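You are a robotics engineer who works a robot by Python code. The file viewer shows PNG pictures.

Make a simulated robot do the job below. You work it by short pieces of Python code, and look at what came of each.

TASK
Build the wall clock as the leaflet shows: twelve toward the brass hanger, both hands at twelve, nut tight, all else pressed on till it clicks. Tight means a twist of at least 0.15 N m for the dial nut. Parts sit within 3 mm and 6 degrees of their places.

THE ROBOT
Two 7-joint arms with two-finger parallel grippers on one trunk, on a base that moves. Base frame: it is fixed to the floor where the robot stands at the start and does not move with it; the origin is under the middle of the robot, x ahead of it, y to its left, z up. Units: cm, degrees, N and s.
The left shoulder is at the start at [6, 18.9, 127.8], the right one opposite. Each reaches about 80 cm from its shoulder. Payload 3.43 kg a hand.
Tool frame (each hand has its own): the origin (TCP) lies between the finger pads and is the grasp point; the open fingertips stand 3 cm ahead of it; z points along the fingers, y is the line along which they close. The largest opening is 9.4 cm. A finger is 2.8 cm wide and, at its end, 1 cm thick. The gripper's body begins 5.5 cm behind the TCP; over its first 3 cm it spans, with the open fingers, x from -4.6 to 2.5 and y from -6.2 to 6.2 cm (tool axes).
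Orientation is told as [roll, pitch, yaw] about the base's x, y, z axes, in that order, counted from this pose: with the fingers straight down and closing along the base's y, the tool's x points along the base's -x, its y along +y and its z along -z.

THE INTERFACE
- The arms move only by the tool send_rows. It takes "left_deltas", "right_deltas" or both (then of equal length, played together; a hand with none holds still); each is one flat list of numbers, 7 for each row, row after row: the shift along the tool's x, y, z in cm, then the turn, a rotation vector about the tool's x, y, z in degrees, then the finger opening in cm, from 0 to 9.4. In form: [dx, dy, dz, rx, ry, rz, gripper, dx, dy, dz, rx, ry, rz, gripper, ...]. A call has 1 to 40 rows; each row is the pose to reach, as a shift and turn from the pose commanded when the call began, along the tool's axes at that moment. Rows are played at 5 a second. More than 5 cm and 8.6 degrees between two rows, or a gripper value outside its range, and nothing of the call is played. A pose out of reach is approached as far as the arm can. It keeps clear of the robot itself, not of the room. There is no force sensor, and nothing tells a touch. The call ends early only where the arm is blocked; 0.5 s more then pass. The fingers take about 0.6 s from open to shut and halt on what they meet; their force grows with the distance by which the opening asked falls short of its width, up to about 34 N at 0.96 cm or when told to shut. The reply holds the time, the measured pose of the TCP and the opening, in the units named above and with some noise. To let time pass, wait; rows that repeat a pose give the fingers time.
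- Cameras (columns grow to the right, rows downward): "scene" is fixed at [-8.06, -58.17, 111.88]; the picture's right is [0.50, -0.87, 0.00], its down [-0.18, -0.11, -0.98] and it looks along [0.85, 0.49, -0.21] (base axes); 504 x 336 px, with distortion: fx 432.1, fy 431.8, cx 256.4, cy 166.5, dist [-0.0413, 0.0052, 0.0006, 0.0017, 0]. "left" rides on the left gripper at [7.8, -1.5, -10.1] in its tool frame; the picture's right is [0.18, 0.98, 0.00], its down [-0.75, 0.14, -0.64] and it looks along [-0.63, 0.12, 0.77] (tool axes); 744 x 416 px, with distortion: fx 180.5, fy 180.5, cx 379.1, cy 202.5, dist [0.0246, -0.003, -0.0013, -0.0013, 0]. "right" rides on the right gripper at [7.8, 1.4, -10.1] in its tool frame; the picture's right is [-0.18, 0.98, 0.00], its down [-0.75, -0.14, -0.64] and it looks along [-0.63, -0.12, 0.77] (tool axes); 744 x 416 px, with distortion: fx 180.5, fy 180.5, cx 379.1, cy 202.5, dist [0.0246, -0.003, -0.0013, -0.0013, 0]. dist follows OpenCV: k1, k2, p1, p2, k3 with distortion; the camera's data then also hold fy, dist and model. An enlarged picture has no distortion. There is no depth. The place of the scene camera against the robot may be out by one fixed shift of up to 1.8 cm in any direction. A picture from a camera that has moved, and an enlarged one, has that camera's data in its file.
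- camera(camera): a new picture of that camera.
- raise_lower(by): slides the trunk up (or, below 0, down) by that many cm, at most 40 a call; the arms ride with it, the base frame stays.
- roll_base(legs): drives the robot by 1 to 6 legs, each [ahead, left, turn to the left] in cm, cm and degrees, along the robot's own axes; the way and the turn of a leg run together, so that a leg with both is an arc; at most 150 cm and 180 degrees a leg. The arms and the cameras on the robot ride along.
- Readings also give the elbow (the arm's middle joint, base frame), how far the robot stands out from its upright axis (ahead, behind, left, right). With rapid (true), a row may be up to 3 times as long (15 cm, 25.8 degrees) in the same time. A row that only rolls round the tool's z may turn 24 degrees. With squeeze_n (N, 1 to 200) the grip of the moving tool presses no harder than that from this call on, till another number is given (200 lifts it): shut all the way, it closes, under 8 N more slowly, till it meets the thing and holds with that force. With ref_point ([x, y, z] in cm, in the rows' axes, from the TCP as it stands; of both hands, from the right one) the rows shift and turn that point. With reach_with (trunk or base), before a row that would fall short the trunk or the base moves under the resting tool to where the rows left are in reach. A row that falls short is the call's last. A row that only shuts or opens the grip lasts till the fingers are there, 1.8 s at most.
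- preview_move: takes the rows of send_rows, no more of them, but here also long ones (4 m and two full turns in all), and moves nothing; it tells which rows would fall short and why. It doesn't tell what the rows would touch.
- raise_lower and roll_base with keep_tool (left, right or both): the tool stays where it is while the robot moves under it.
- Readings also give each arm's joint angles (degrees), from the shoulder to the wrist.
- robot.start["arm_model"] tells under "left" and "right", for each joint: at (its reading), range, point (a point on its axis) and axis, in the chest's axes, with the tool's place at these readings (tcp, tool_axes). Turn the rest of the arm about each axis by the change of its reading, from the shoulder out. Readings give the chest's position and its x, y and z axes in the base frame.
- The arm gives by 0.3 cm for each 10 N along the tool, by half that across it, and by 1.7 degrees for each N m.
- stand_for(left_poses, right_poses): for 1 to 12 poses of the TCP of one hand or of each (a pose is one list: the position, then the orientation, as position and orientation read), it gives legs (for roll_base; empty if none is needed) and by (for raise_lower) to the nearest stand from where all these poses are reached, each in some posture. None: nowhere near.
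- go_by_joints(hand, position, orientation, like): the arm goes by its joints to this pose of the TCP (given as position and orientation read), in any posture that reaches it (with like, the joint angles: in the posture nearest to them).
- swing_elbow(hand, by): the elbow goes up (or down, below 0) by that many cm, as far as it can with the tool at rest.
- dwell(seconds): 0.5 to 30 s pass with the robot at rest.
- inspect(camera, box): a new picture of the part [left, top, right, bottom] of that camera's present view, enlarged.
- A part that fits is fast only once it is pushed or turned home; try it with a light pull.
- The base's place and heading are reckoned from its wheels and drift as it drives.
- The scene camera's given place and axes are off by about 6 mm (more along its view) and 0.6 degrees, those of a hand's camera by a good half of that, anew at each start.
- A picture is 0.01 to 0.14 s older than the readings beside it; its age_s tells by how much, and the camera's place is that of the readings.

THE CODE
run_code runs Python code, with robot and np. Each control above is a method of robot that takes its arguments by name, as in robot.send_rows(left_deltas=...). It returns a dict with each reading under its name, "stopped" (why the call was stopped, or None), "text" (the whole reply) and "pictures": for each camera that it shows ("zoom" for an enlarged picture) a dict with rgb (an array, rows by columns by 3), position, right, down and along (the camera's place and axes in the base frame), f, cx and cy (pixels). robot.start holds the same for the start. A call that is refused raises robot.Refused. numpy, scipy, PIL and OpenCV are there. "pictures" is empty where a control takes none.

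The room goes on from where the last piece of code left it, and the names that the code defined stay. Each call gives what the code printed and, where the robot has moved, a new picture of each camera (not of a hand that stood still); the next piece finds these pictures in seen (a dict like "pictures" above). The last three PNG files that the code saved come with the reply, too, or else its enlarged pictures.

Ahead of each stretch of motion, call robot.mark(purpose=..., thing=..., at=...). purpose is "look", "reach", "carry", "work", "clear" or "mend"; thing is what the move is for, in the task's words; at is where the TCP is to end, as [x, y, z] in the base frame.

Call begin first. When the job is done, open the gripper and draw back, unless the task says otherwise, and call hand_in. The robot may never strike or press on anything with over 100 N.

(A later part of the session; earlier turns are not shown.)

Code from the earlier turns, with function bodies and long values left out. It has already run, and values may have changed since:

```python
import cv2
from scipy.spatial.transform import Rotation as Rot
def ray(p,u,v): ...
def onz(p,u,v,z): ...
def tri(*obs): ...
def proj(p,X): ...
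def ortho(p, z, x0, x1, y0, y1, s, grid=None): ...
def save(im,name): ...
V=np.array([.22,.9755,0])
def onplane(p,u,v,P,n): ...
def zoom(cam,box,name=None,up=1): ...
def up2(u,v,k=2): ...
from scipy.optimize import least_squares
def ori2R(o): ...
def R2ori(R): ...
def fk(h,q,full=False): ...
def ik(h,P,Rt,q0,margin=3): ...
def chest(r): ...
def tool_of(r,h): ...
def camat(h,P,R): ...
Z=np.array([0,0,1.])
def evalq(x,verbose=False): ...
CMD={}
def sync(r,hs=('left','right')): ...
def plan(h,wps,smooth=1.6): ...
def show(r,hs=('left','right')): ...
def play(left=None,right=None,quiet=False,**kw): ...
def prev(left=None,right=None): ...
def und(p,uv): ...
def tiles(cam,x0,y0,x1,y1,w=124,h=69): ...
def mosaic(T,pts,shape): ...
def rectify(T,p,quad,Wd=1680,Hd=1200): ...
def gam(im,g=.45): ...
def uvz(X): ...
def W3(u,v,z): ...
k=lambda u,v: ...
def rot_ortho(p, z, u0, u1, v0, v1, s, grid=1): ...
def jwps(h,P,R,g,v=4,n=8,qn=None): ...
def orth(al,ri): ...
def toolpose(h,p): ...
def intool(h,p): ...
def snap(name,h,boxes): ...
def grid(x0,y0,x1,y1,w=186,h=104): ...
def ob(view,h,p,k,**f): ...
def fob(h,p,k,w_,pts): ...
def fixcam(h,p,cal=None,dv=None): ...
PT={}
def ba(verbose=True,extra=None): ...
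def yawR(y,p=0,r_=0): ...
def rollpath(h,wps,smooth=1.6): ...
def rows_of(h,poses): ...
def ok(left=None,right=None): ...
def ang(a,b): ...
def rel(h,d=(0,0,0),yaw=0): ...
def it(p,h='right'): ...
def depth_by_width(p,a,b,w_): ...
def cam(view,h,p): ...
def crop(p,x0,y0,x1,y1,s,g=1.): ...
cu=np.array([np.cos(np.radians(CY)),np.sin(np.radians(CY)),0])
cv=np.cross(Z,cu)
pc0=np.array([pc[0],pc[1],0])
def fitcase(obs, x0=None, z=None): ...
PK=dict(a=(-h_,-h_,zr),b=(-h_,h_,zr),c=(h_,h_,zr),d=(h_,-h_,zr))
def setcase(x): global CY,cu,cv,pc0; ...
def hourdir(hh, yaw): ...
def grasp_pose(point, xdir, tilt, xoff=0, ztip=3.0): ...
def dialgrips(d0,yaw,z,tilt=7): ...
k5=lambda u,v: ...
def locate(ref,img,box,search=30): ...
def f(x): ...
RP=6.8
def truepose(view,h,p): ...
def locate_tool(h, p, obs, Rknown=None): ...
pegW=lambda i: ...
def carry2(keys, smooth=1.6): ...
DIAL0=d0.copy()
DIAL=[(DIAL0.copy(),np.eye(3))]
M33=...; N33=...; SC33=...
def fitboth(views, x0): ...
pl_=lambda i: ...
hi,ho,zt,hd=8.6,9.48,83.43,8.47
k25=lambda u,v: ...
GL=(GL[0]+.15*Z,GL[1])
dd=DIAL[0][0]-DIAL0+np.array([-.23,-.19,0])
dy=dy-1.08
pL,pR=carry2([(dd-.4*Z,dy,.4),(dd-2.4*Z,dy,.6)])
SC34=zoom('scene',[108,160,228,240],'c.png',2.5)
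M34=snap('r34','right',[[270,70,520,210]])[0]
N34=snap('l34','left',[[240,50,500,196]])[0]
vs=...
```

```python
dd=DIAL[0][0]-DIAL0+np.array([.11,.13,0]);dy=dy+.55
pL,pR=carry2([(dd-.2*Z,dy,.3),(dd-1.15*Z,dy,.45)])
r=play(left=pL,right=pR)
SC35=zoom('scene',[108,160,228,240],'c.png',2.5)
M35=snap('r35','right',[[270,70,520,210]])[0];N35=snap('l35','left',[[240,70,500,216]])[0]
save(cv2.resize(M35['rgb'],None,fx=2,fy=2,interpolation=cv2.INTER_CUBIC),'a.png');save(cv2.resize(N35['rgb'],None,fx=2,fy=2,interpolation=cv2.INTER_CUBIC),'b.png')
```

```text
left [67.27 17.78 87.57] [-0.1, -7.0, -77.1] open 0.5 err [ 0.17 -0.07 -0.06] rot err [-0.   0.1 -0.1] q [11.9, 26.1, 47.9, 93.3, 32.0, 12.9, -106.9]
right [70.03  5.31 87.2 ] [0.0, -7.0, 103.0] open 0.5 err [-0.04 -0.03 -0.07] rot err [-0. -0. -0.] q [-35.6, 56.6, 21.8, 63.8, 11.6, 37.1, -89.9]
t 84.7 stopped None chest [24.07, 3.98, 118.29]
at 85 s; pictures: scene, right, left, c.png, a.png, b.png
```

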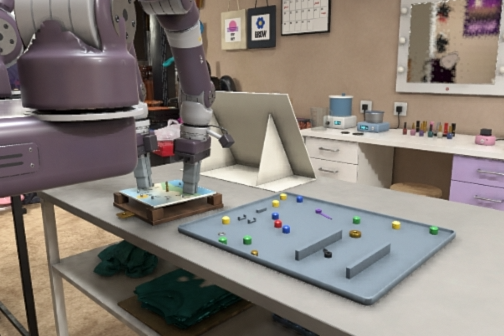

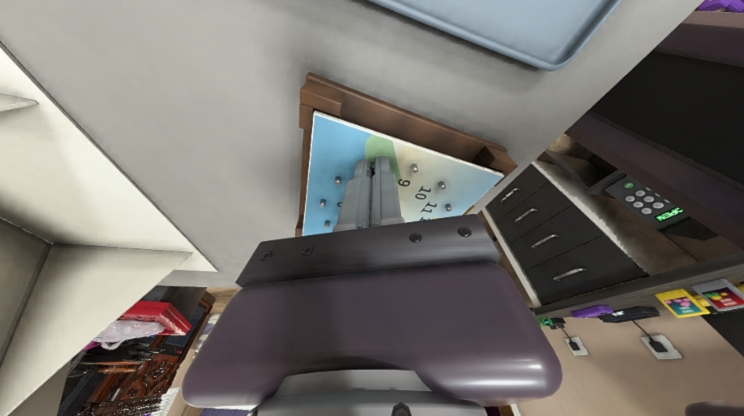

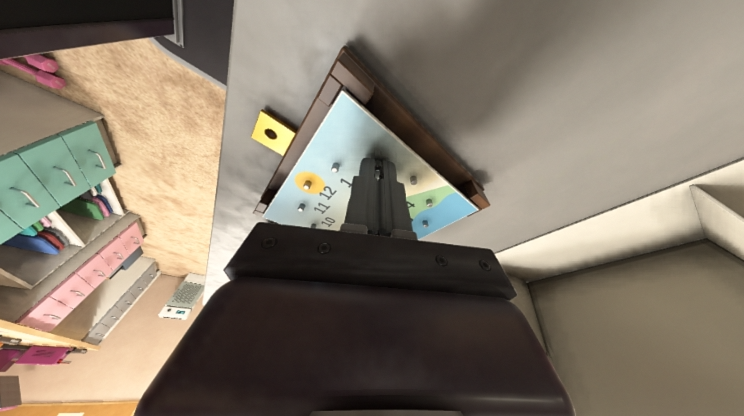

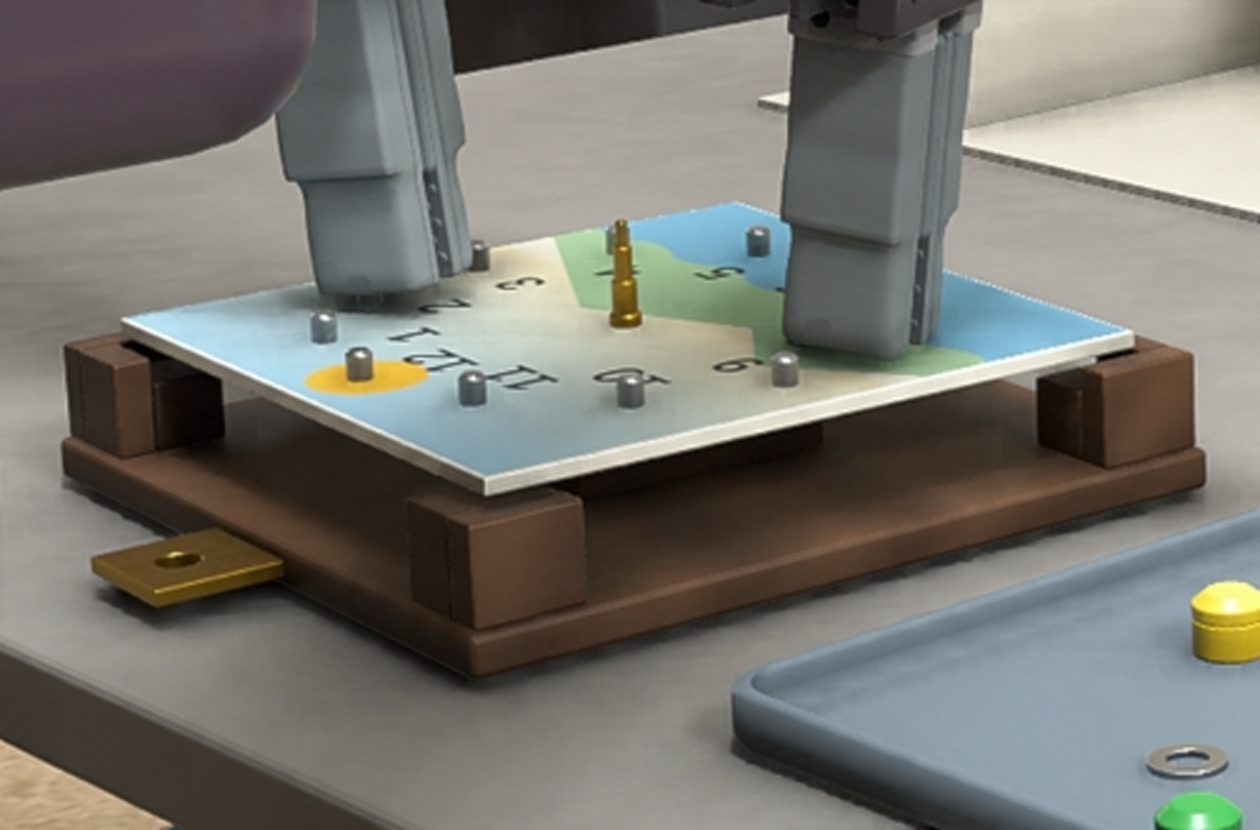

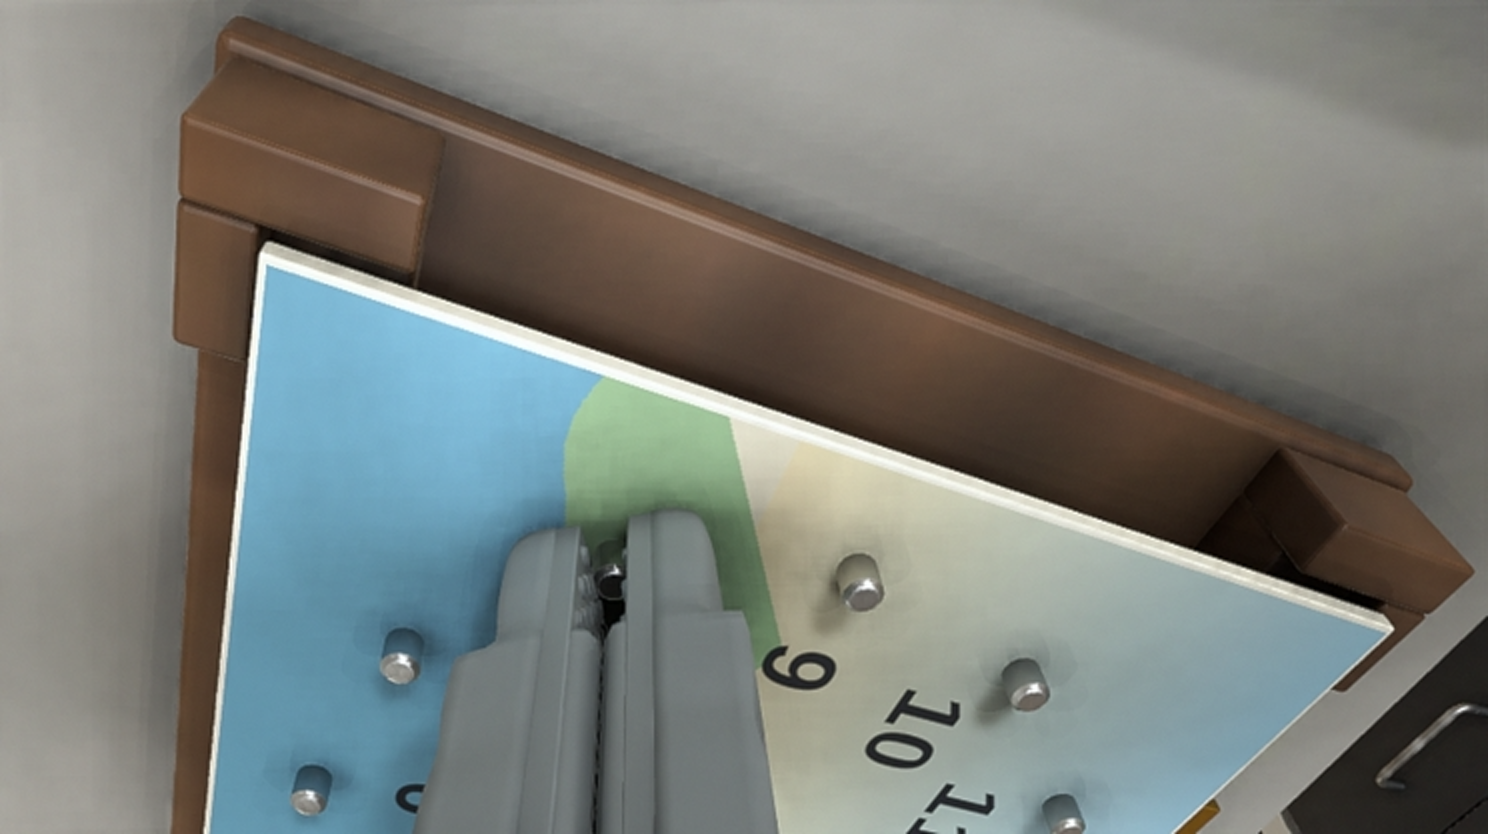

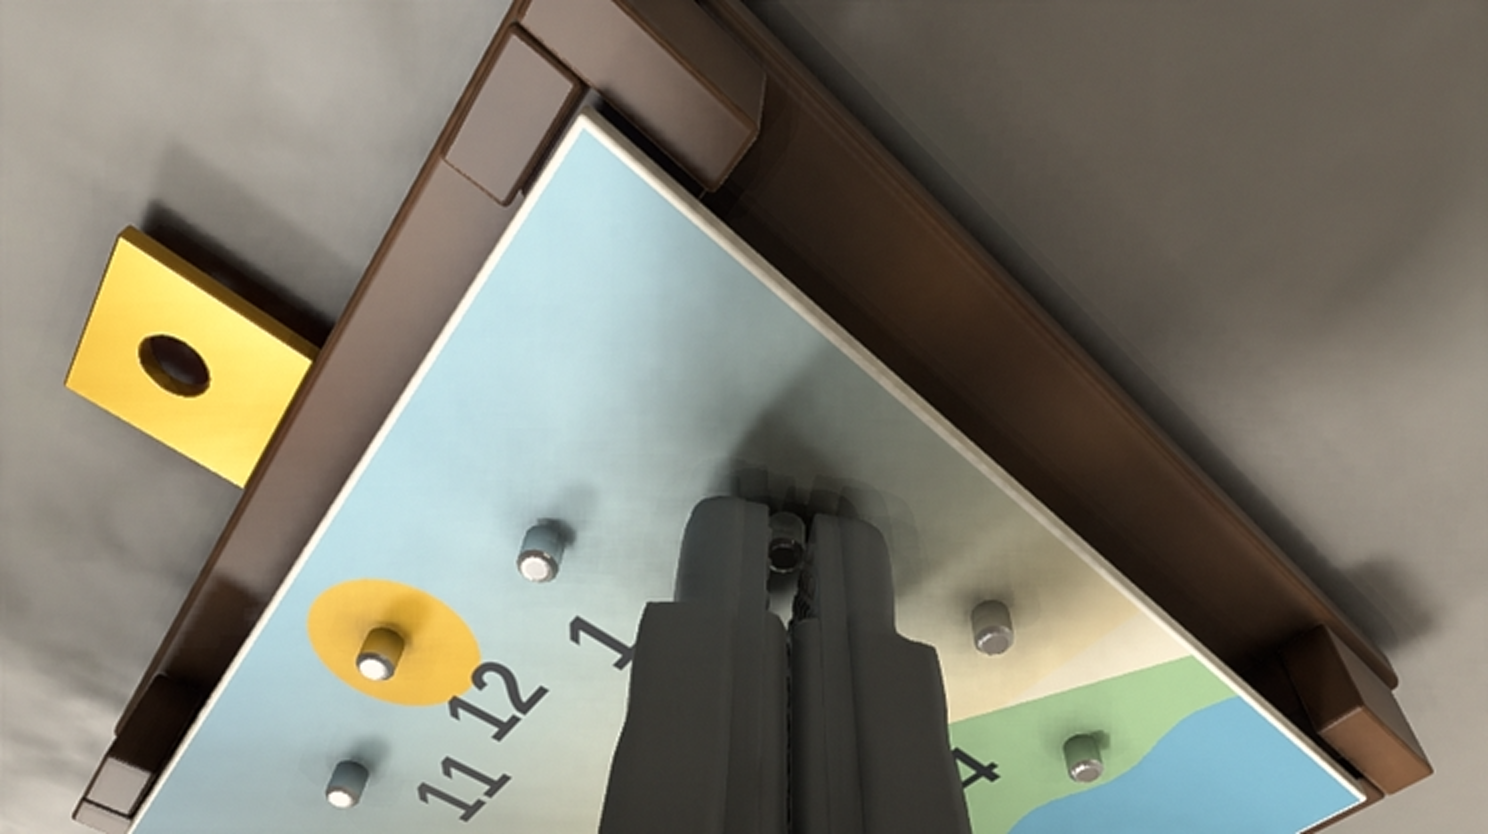

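```python
dd=DIAL[0][0]-DIAL0
pL,pR=carry2([(dd-.75*Z,dy,.3)])
r=play(left=pL,right=pR)
SC36=zoom('scene',[108,160,228,240])
robot.mark(purpose='work',thing='press the dial home',at=list(CMD['right'][0].round(1)))
pL,pR=carry2([(dd-1.25*Z,dy,.25)])
r=play(left=pL,right=pR)
SC37=zoom('scene',[108,160,228,240])
save(np.vstack([crop(SC36,20,60,490,280,3),crop(SC37,20,60,490,280,3)]),'c.png')
M37=snap('r37','right',[[270,70,520,210]])[0];N37=snap('l37','left',[[240,70,500,216]])[0]
save(np.vstack([M37['rgb'],N37['rgb']]),'a.png')
```

```text
left [67.07 17.89 87.21] [-0.1, -7.0, -77.1] open 0.5 err [-0.03  0.04  0.33] rot err [-0.   0.1 -0.1] q [12.0, 26.7, 48.6, 92.2, 32.5, 12.8, -107.5]
right [69.85  5.26 86.67] [0.2, -7.1, 103.0] open 0.52 err [-0.22 -0.08  0.15] rot err [ 0.1  0.2 -0. ] q [-35.6, 57.8, 21.6, 63.0, 11.6, 37.1, -89.8]
t 85.9 stopped None chest [23.82, 4.02, 118.3]
left [67.09 17.65 87.  ] [-0.1, -6.9, -77.1] open 0.53 err [-0.01 -0.2   0.62] rot err [ 0.1  0.1 -0.1] q [11.8, 27.6, 48.4, 91.7, 32.4, 12.6, -107.1]
right [69.84  5.26 86.67] [0.0, -7.1, 102.9] open 0.52 err [-0.23 -0.08  0.65] rot err [ 0.1  0.  -0.1] q [-35.6, 58.0, 21.6, 62.8, 11.6, 37.0, -89.8]
t 87.0 stopped None chest [23.57, 4.02, 118.35]
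at 87 s; pictures: scene, right, left, c.png, a.png
```

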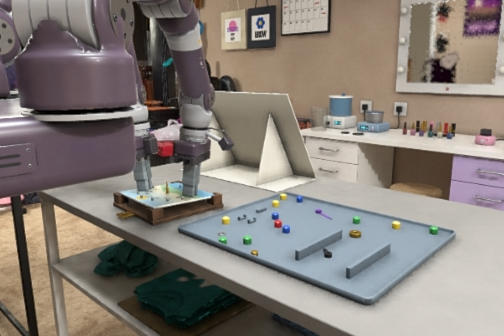

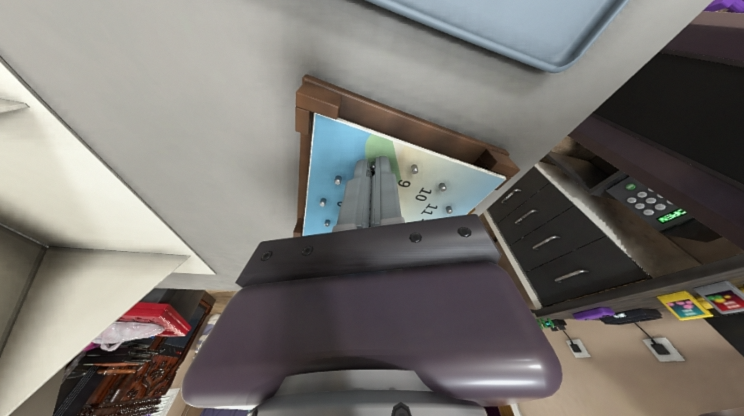

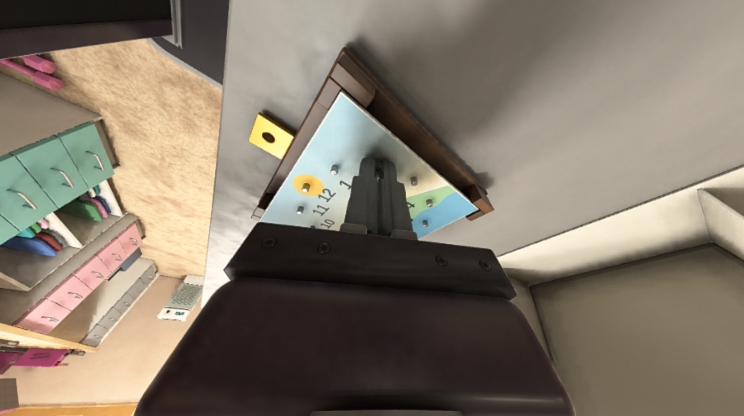

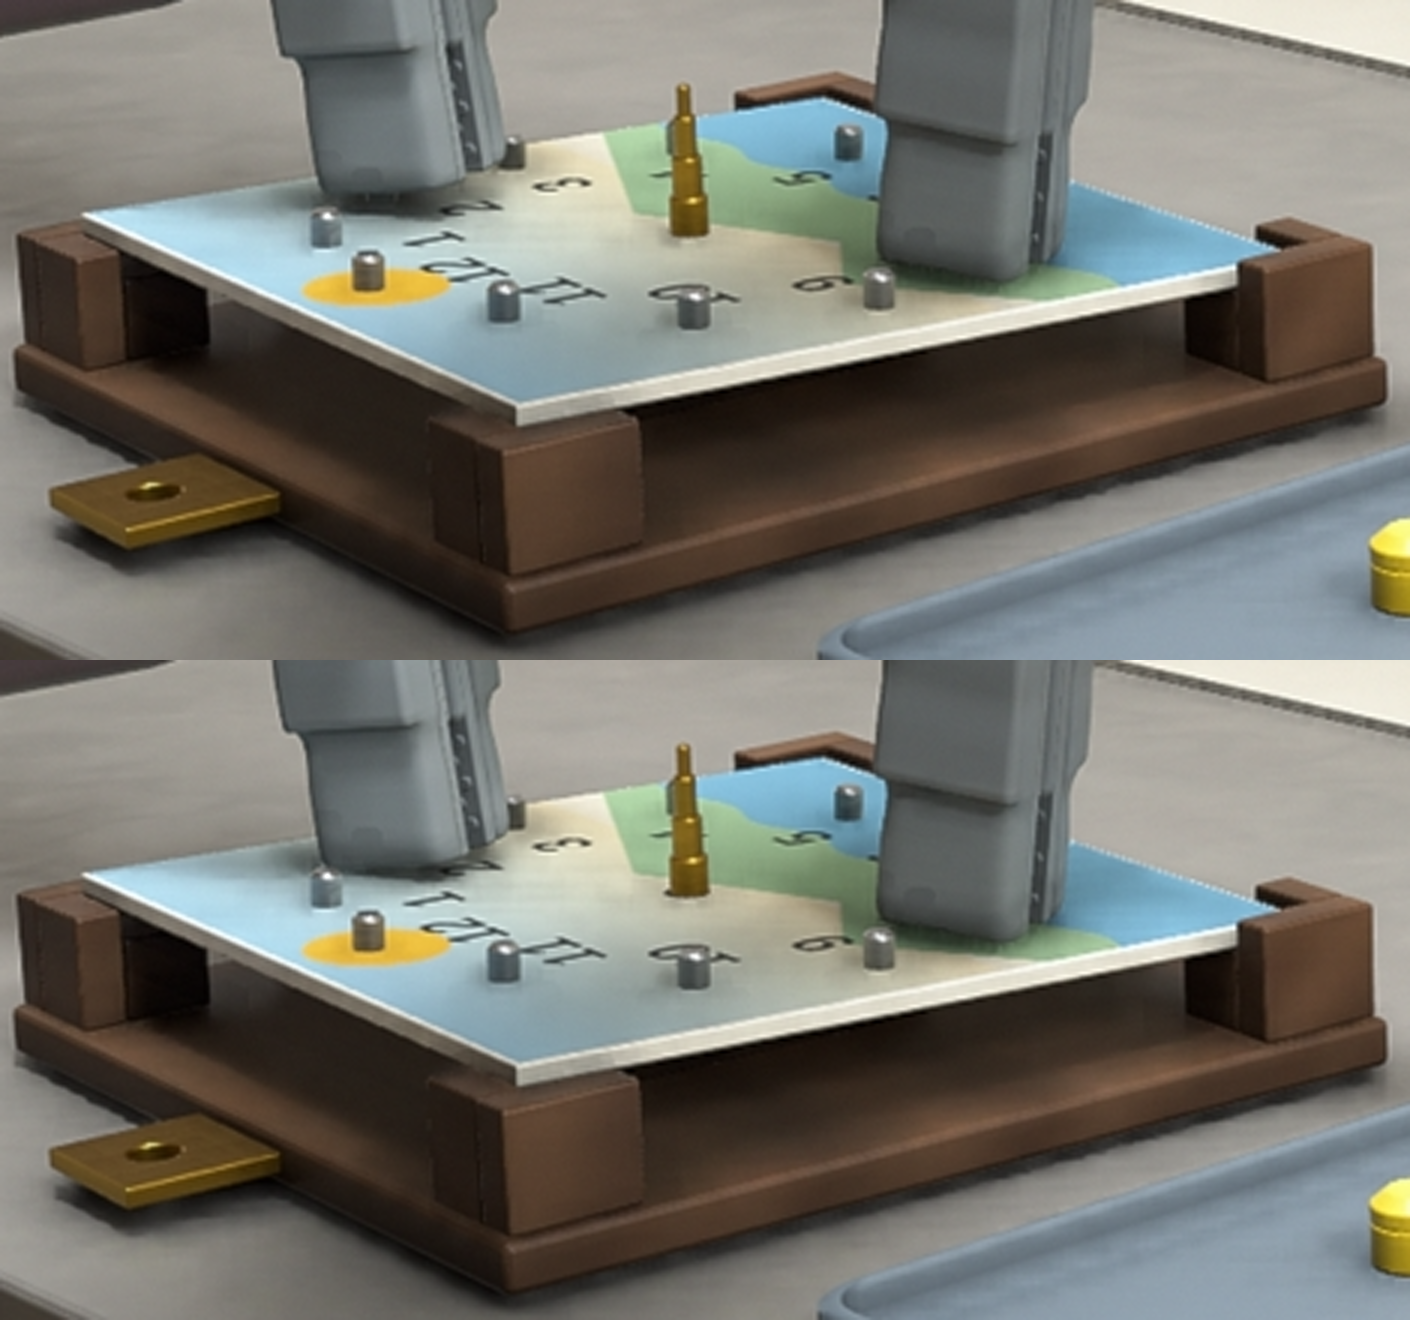

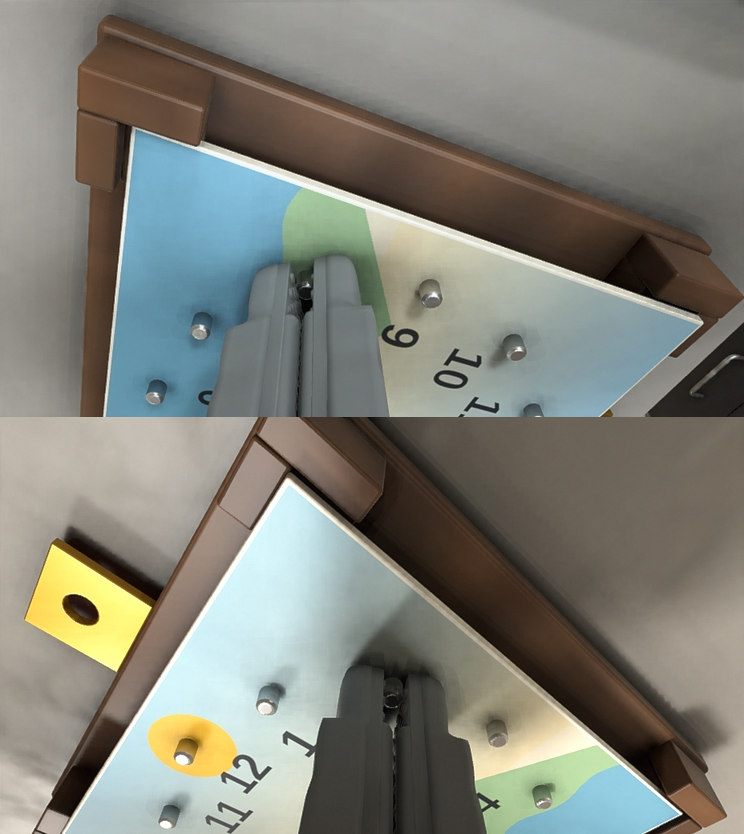

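```python
robot.mark(purpose='mend',thing='slide the dial into its corners',at=list(CMD['right'][0].round(1)))
setcase([68.56,11.58,-17.0])
pL,pR=carry2([(dd-.45*Z+.05*cu,dy,.4),(dd-.45*Z+.24*cu,dy,.15),(dd-.95*Z+.24*cu,dy,.2)],1.)
r=play(left=pL,right=pR)
SC38=zoom('scene',[108,160,228,240])
save(crop(SC38,20,60,490,280,3),'c.png')
M38=snap('r38','right',[[270,70,520,210]])[0];N38=snap('l38','left',[[240,70,500,216]])[0]
save(np.vstack([M38['rgb'],N38['rgb']]),'a.png')
```

```text
left [67.27 17.72 86.67] [-0.1, -7.0, -77.1] open 0.51 err [-0.06 -0.06 -0.01] rot err [-0.   0.1 -0.1] q [11.7, 27.3, 49.1, 91.2, 33.0, 12.5, -107.6]
right [70.06  5.23 86.52] [0.1, -7.2, 103.1] open 0.5 err [-0.24 -0.03  0.2 ] rot err [0.2 0.1 0.1] q [-35.4, 58.0, 21.6, 62.7, 11.9, 37.0, -90.3]
t 88.6 stopped None chest [23.91, 4.07, 118.33]
at 89 s; pictures: scene, c.png, a.png
```

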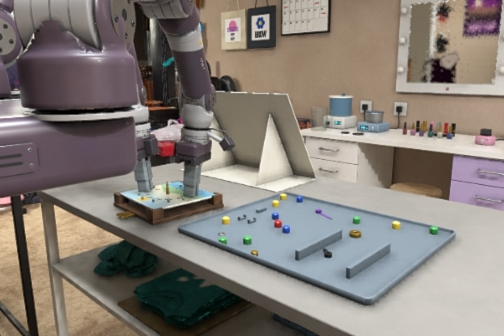

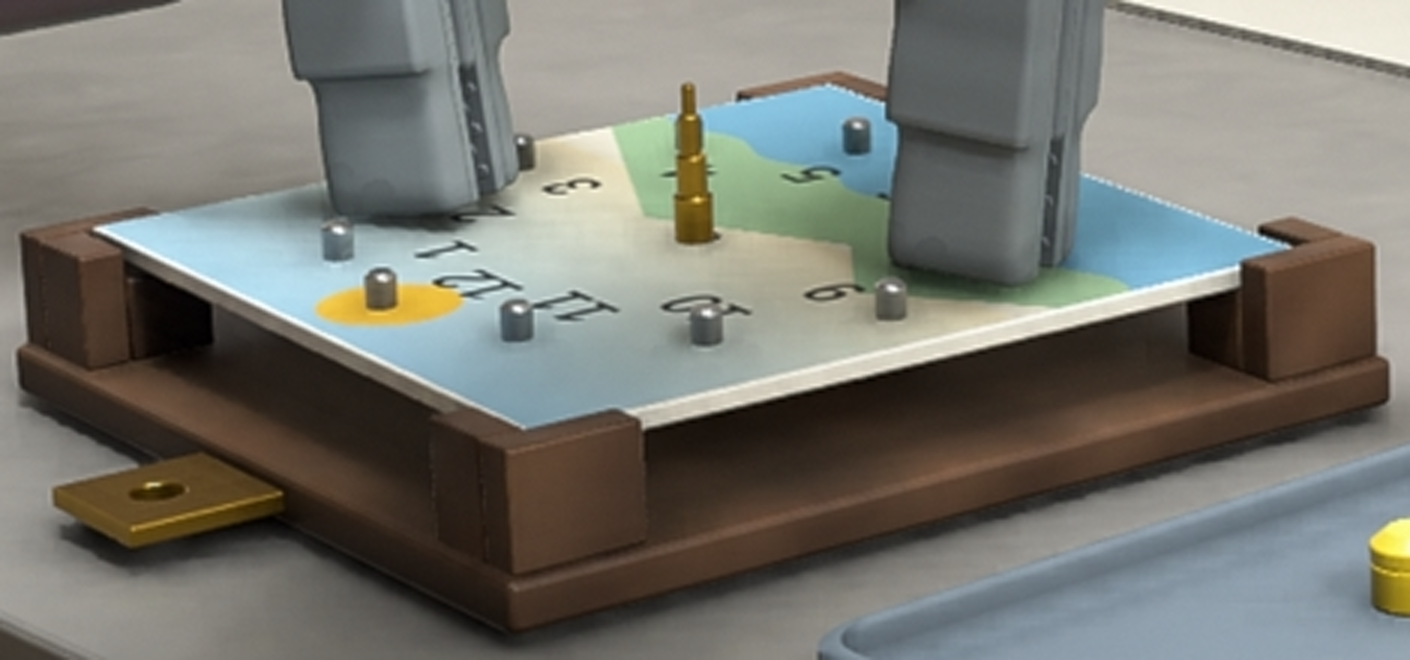

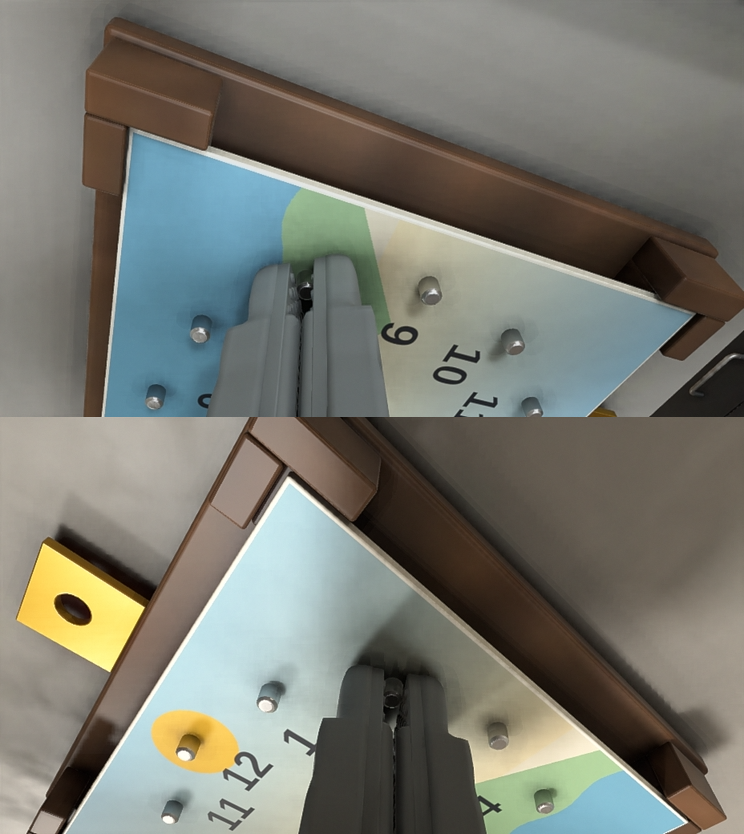

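```python
pL,pR=carry2([(dd-.85*Z+.12*cu-.04*cv,dy,.12),(dd-1.35*Z+.12*cu-.04*cv,dy,.2)],1.)
r=play(left=pL,right=pR)
SC39=zoom('scene',[108,160,228,240])
save(crop(SC39,20,60,490,280,3),'c.png')
M39=snap('r39','right',[[270,70,520,210]])[0];N39=snap('l39','left',[[240,70,500,216]])[0]
save(np.vstack([M39['rgb'],N39['rgb']]),'a.png')
```

```text
left [67.39 17.76 86.41] [0.0, -7.1, -77.1] open 0.51 err [ 0.19 -0.01  0.13] rot err [-0.1 -0.  -0.1] q [11.9, 27.4, 49.9, 90.4, 33.6, 12.5, -108.5]
right [70.01  5.27 86.47] [-0.1, -7.1, 103.0] open 0.5 err [-0.16  0.01  0.55] rot err [ 0.1 -0.1 -0. ] q [-35.5, 58.0, 21.7, 62.8, 11.8, 36.7, -90.2]
t 89.8 stopped None chest [23.89, 3.93, 118.35]
at 90 s; pictures: scene, c.png, a.png
```

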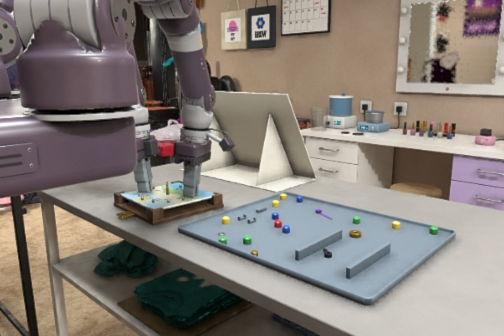

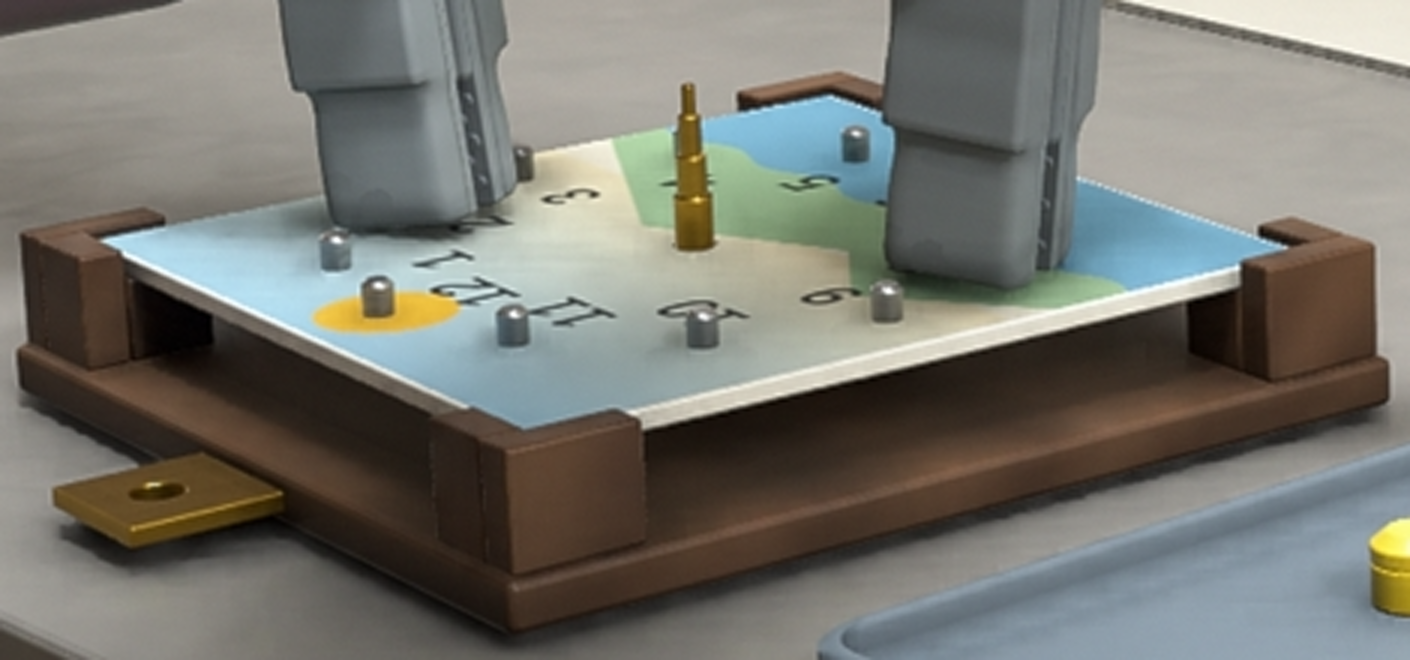

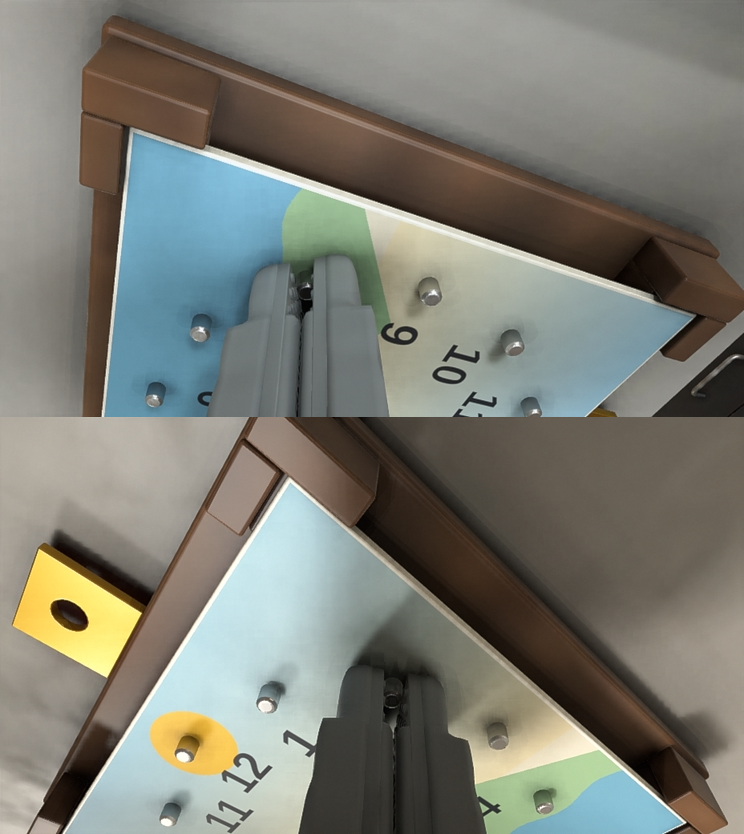

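```python
robot.mark(purpose='work',thing='press the dial home and try it with a light pull',at=list(CMD['right'][0].round(1)))
PL,RL=CMD['left'];PR,RR=CMD['right']
r=play(left=[(PL-.2*Z,RL,0),(PL-.42*Z,RL,0)],right=[(PR,RR,0)]*2)
r=play(left=[(PL-.15*Z,RL,0),(PL+.08*Z,RL,0)],right=[(PR+.25*Z,RR,0),(PR+.5*Z,RR,0)],quiet=True)
SC40=zoom('scene',[108,160,228,240])
r=play(left=[(PL+.1*Z,RL,0),(PL+.25*Z,RL,0),(PL+.42*Z,RL,0)],right=[(PR+.52*Z,RR,0),(PR+.67*Z,RR,0),(PR+.84*Z,RR,0)],squeeze_n=1.)
SC41=zoom('scene',[108,160,228,240])
save(np.vstack([crop(SC40,20,60,490,280,3),crop(SC41,20,60,490,280,3)]),'c.png')
```

```text
left [67.39 17.77 86.38] [0.1, -7.0, -77.0] open 0.54 err [ 0.19 -0.    0.52] rot err [ 0.  -0.1 -0. ] q [12.0, 27.5, 50.1, 90.1, 33.7, 12.5, -108.7]
right [70.19  5.36 86.45] [-0.2, -7.1, 103.0] open 0.5 err [0.02 0.1  0.53] rot err [ 0.1 -0.2 -0.1] q [-35.5, 58.2, 21.7, 62.6, 11.9, 36.7, -90.2]
t 90.4 stopped None chest [23.63, 3.99, 118.33]
left [67.12 17.75 86.65] [-0.3, -6.8, -77.0] open 0.59 err [-0.08 -0.02 -0.05] rot err [ 0.1  0.3 -0.1] q [11.8, 27.6, 48.6, 91.6, 32.0, 12.6, -106.8]
right [70.08  5.32 86.68] [0.3, -7.1, 103.0] open 0.58 err [-0.09  0.06 -0.08] rot err [ 0.   0.3 -0. ] q [-35.5, 57.3, 21.8, 63.3, 12.0, 37.0, -90.3]
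t 92.1 stopped None chest [23.94, 4.09, 118.44]
at 92 s; pictures: scene, c.png
```

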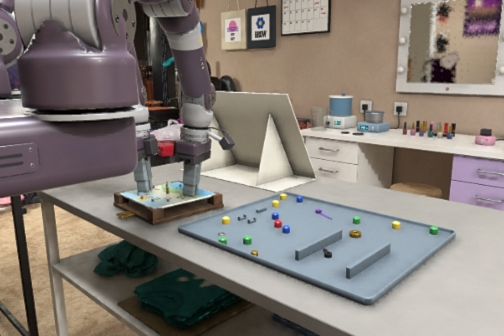

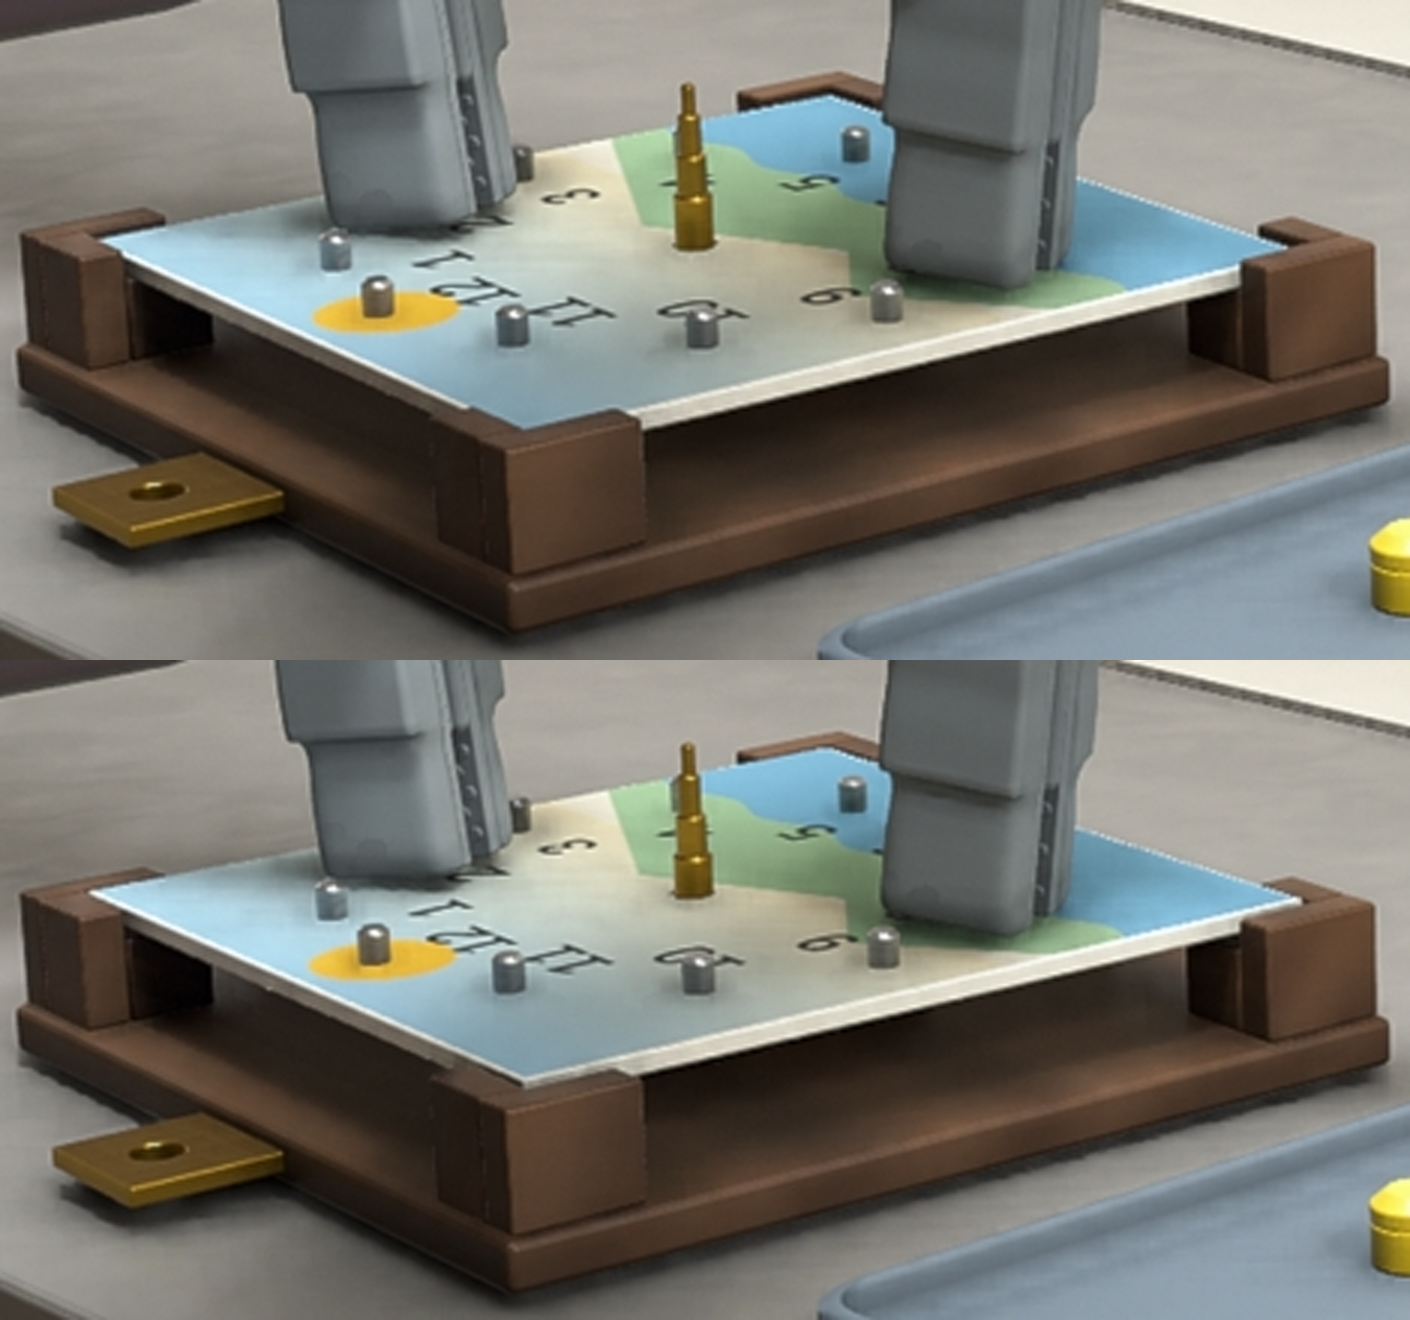

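```python
r=play(left=[(PL+.15*Z,RL,0),(PL-.1*Z,RL,0)],right=[(PR+.55*Z,RR,0),(PR+.3*Z,RR,0)],squeeze_n=8)
SC42=zoom('scene',[108,160,228,240]);save(crop(SC42,20,60,490,280,3),'c.png')
Cp,Cax=chest(r);Rc=Cax.T
for nm,a_ in(('b',-8.1),('c',8.1)):
  for phi in(0,20,35):
    for tilt in(35,45):
        sgn=np.sign(a_);xd=np.cos(np.radians(phi))*cv+sgn*np.sin(np.radians(phi))*cu
        Pq,Rq=grasp_pose(pc0+a_*cu+9.05*cv+83.45*Z,xd,tilt,1.4)
        q,e,er=ik('left',Rc.T@(Pq-Cp),Rc.T@Rq,np.array([20,28,48,91,32,13,-108.]))
        print(nm,phi,tilt,q.round(0),round(e,2),round(er,1))
```

```text
left [67.28 17.79 86.42] [0.0, -6.6, -76.9] open 0.58 err [0.08 0.02 0.24] rot err [0.4 0.1 0.1] q [11.4, 28.0, 48.9, 91.1, 32.2, 12.0, -106.7]
right [70.03  5.24 86.48] [0.3, -7.1, 103.0] open 0.57 err [-0.14 -0.02  0.26] rot err [ 0.   0.3 -0. ] q [-35.4, 58.2, 21.6, 62.6, 11.9, 37.2, -90.4]
t 92.7 stopped None chest [23.84, 4.11, 118.53]
b 0 35 [  35.   36.   50.   78.   39.   46. -164.] 0.0 0.0
b 0 45 [  38.   56.   23.   91.   41.   52. -169.] 0.03 1.0
b 20 35 [  39.   27.   63.   78.   54.   41. -163.] 0.0 0.0
b 20 45 [  44.   36.   58.   76.   54.   51. -167.] 0.0 0.0
b 35 35 [  40.   17.   76.   76.   67.   38. -162.] 0.0 0.0
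b 35 45 [  47.   26.   71.   74.   67.   48. -169.] 0.0 0.0
c 0 35 [  23.   78.  -12.   84.   39.   52. -147.] 0.42 2.9
c 0 45 [  25.   78.  -12.   87.   47.   52. -154.] 1.33 9.8
c 20 35 [  20.   77.  -12.   83.   30.   52. -155.] 1.41 9.0
c 20 45 [  21.   78.  -12.   85.   35.   52. -160.] 2.5 16.6
c 35 35 [  17.   77.  -12.   82.   23.   52. -161.] 2.04 12.6
c 35 45 [  19.   77.  -12.   84.   27.   52. -164.] 3.28 20.7
at 93 s; pictures: scene, c.png
```

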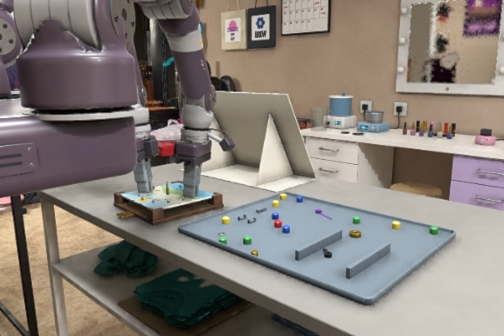

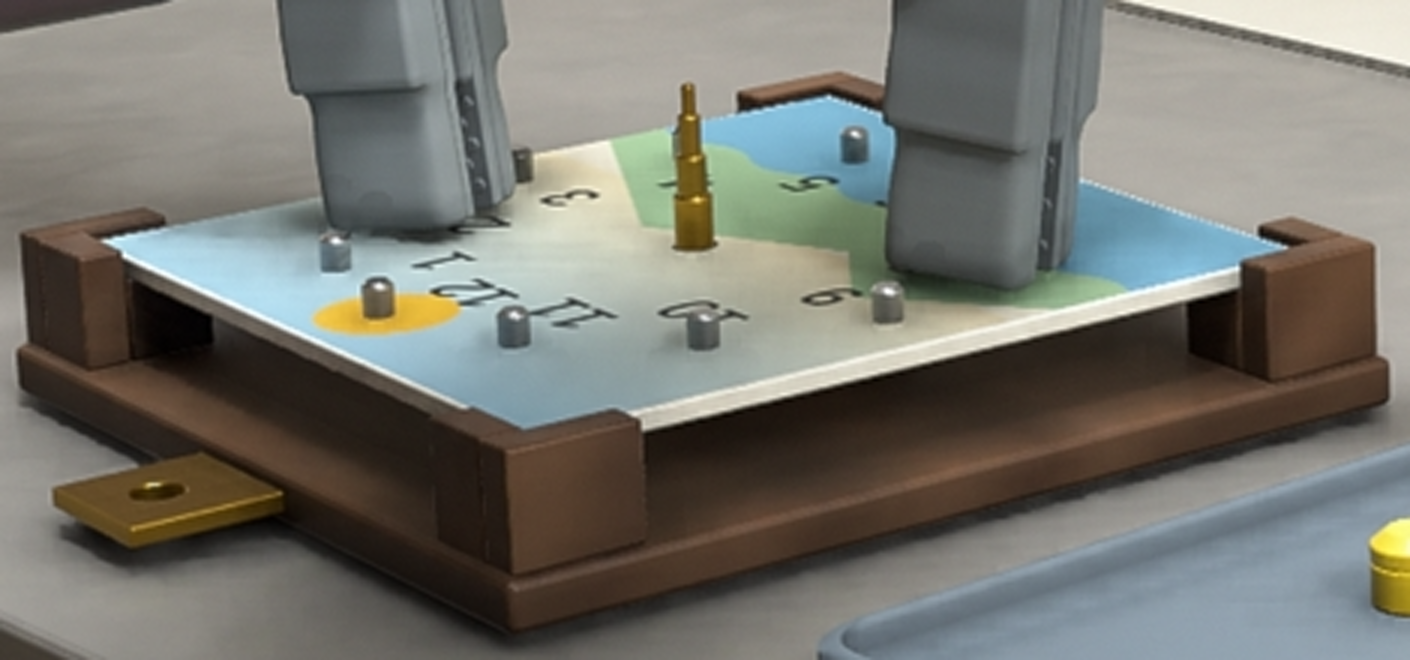

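```python
PL,RL=CMD['left'];PR,RR=CMD['right']
robot.mark(purpose='clear',thing='the dial',at=list((PR+3*Z).round(1)))
r=play(left=[(PL+.15*Z,RL,1.8)],right=[(PR+.15*Z,RR,1.8)],squeeze_n=20,quiet=True)
xdL=np.cos(np.radians(20))*cv-np.sin(np.radians(20))*cu
def steady(h_): return grasp_pose(pc0-8.1*cu+9.05*cv+(83.45+h_)*Z,xdL,42,1.4)
Pq,Rq=steady(2.)
wa=PT['wash']*[1,1,0];Rw=yawR(95)
pL=plan('left',[(PL+2*Z,RL,1.8,1.5),(Pq+1.5*xdL,Rq,3.,3)])
pR=plan('right',[(PR+2*Z,RR,1.8,1.5),(PR+3.2*Z-4*V,yawR(101,-4),2.8,3.5),(wa+88.5*Z+2*V,Rw,2.8,4),(wa+85.3*Z,Rw,2.8,2)])
if ok(left=pL,right=pR):
    robot.mark(purpose='reach',thing='the washer',at=list((wa+83.4*Z).round(1)))
    r=play(left=pL,right=pR)
    M43=snap('r43','right',[[315,120,439,190]]+grid(130,0,620,240))[0];save(cv2.resize(M43['rgb'],None,fx=2,fy=2,interpolation=cv2.INTER_CUBIC),'a.png')
```

```text
left [63.35 24.95 88.7 ] [-0.1, -41.8, -86.9] open 2.97 err [ 0.02 -0.12  0.08] rot err [0.2 0.1 0. ] q [45.0, 25.2, 65.2, 73.4, 48.7, 51.1, -161.7]
right [ 59.1  -10.77  85.22] [0.0, -0.3, 95.1] open 2.79 err [-0.26 -0.01 -0.08] rot err [0.3 0.  0.1] q [-21.4, 35.9, 40.0, 93.0, 1.6, 10.9, -88.6]
t 95.7 stopped None chest [24.01, 4.11, 118.24]
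at 96 s; pictures: scene, right, left, a.png
```

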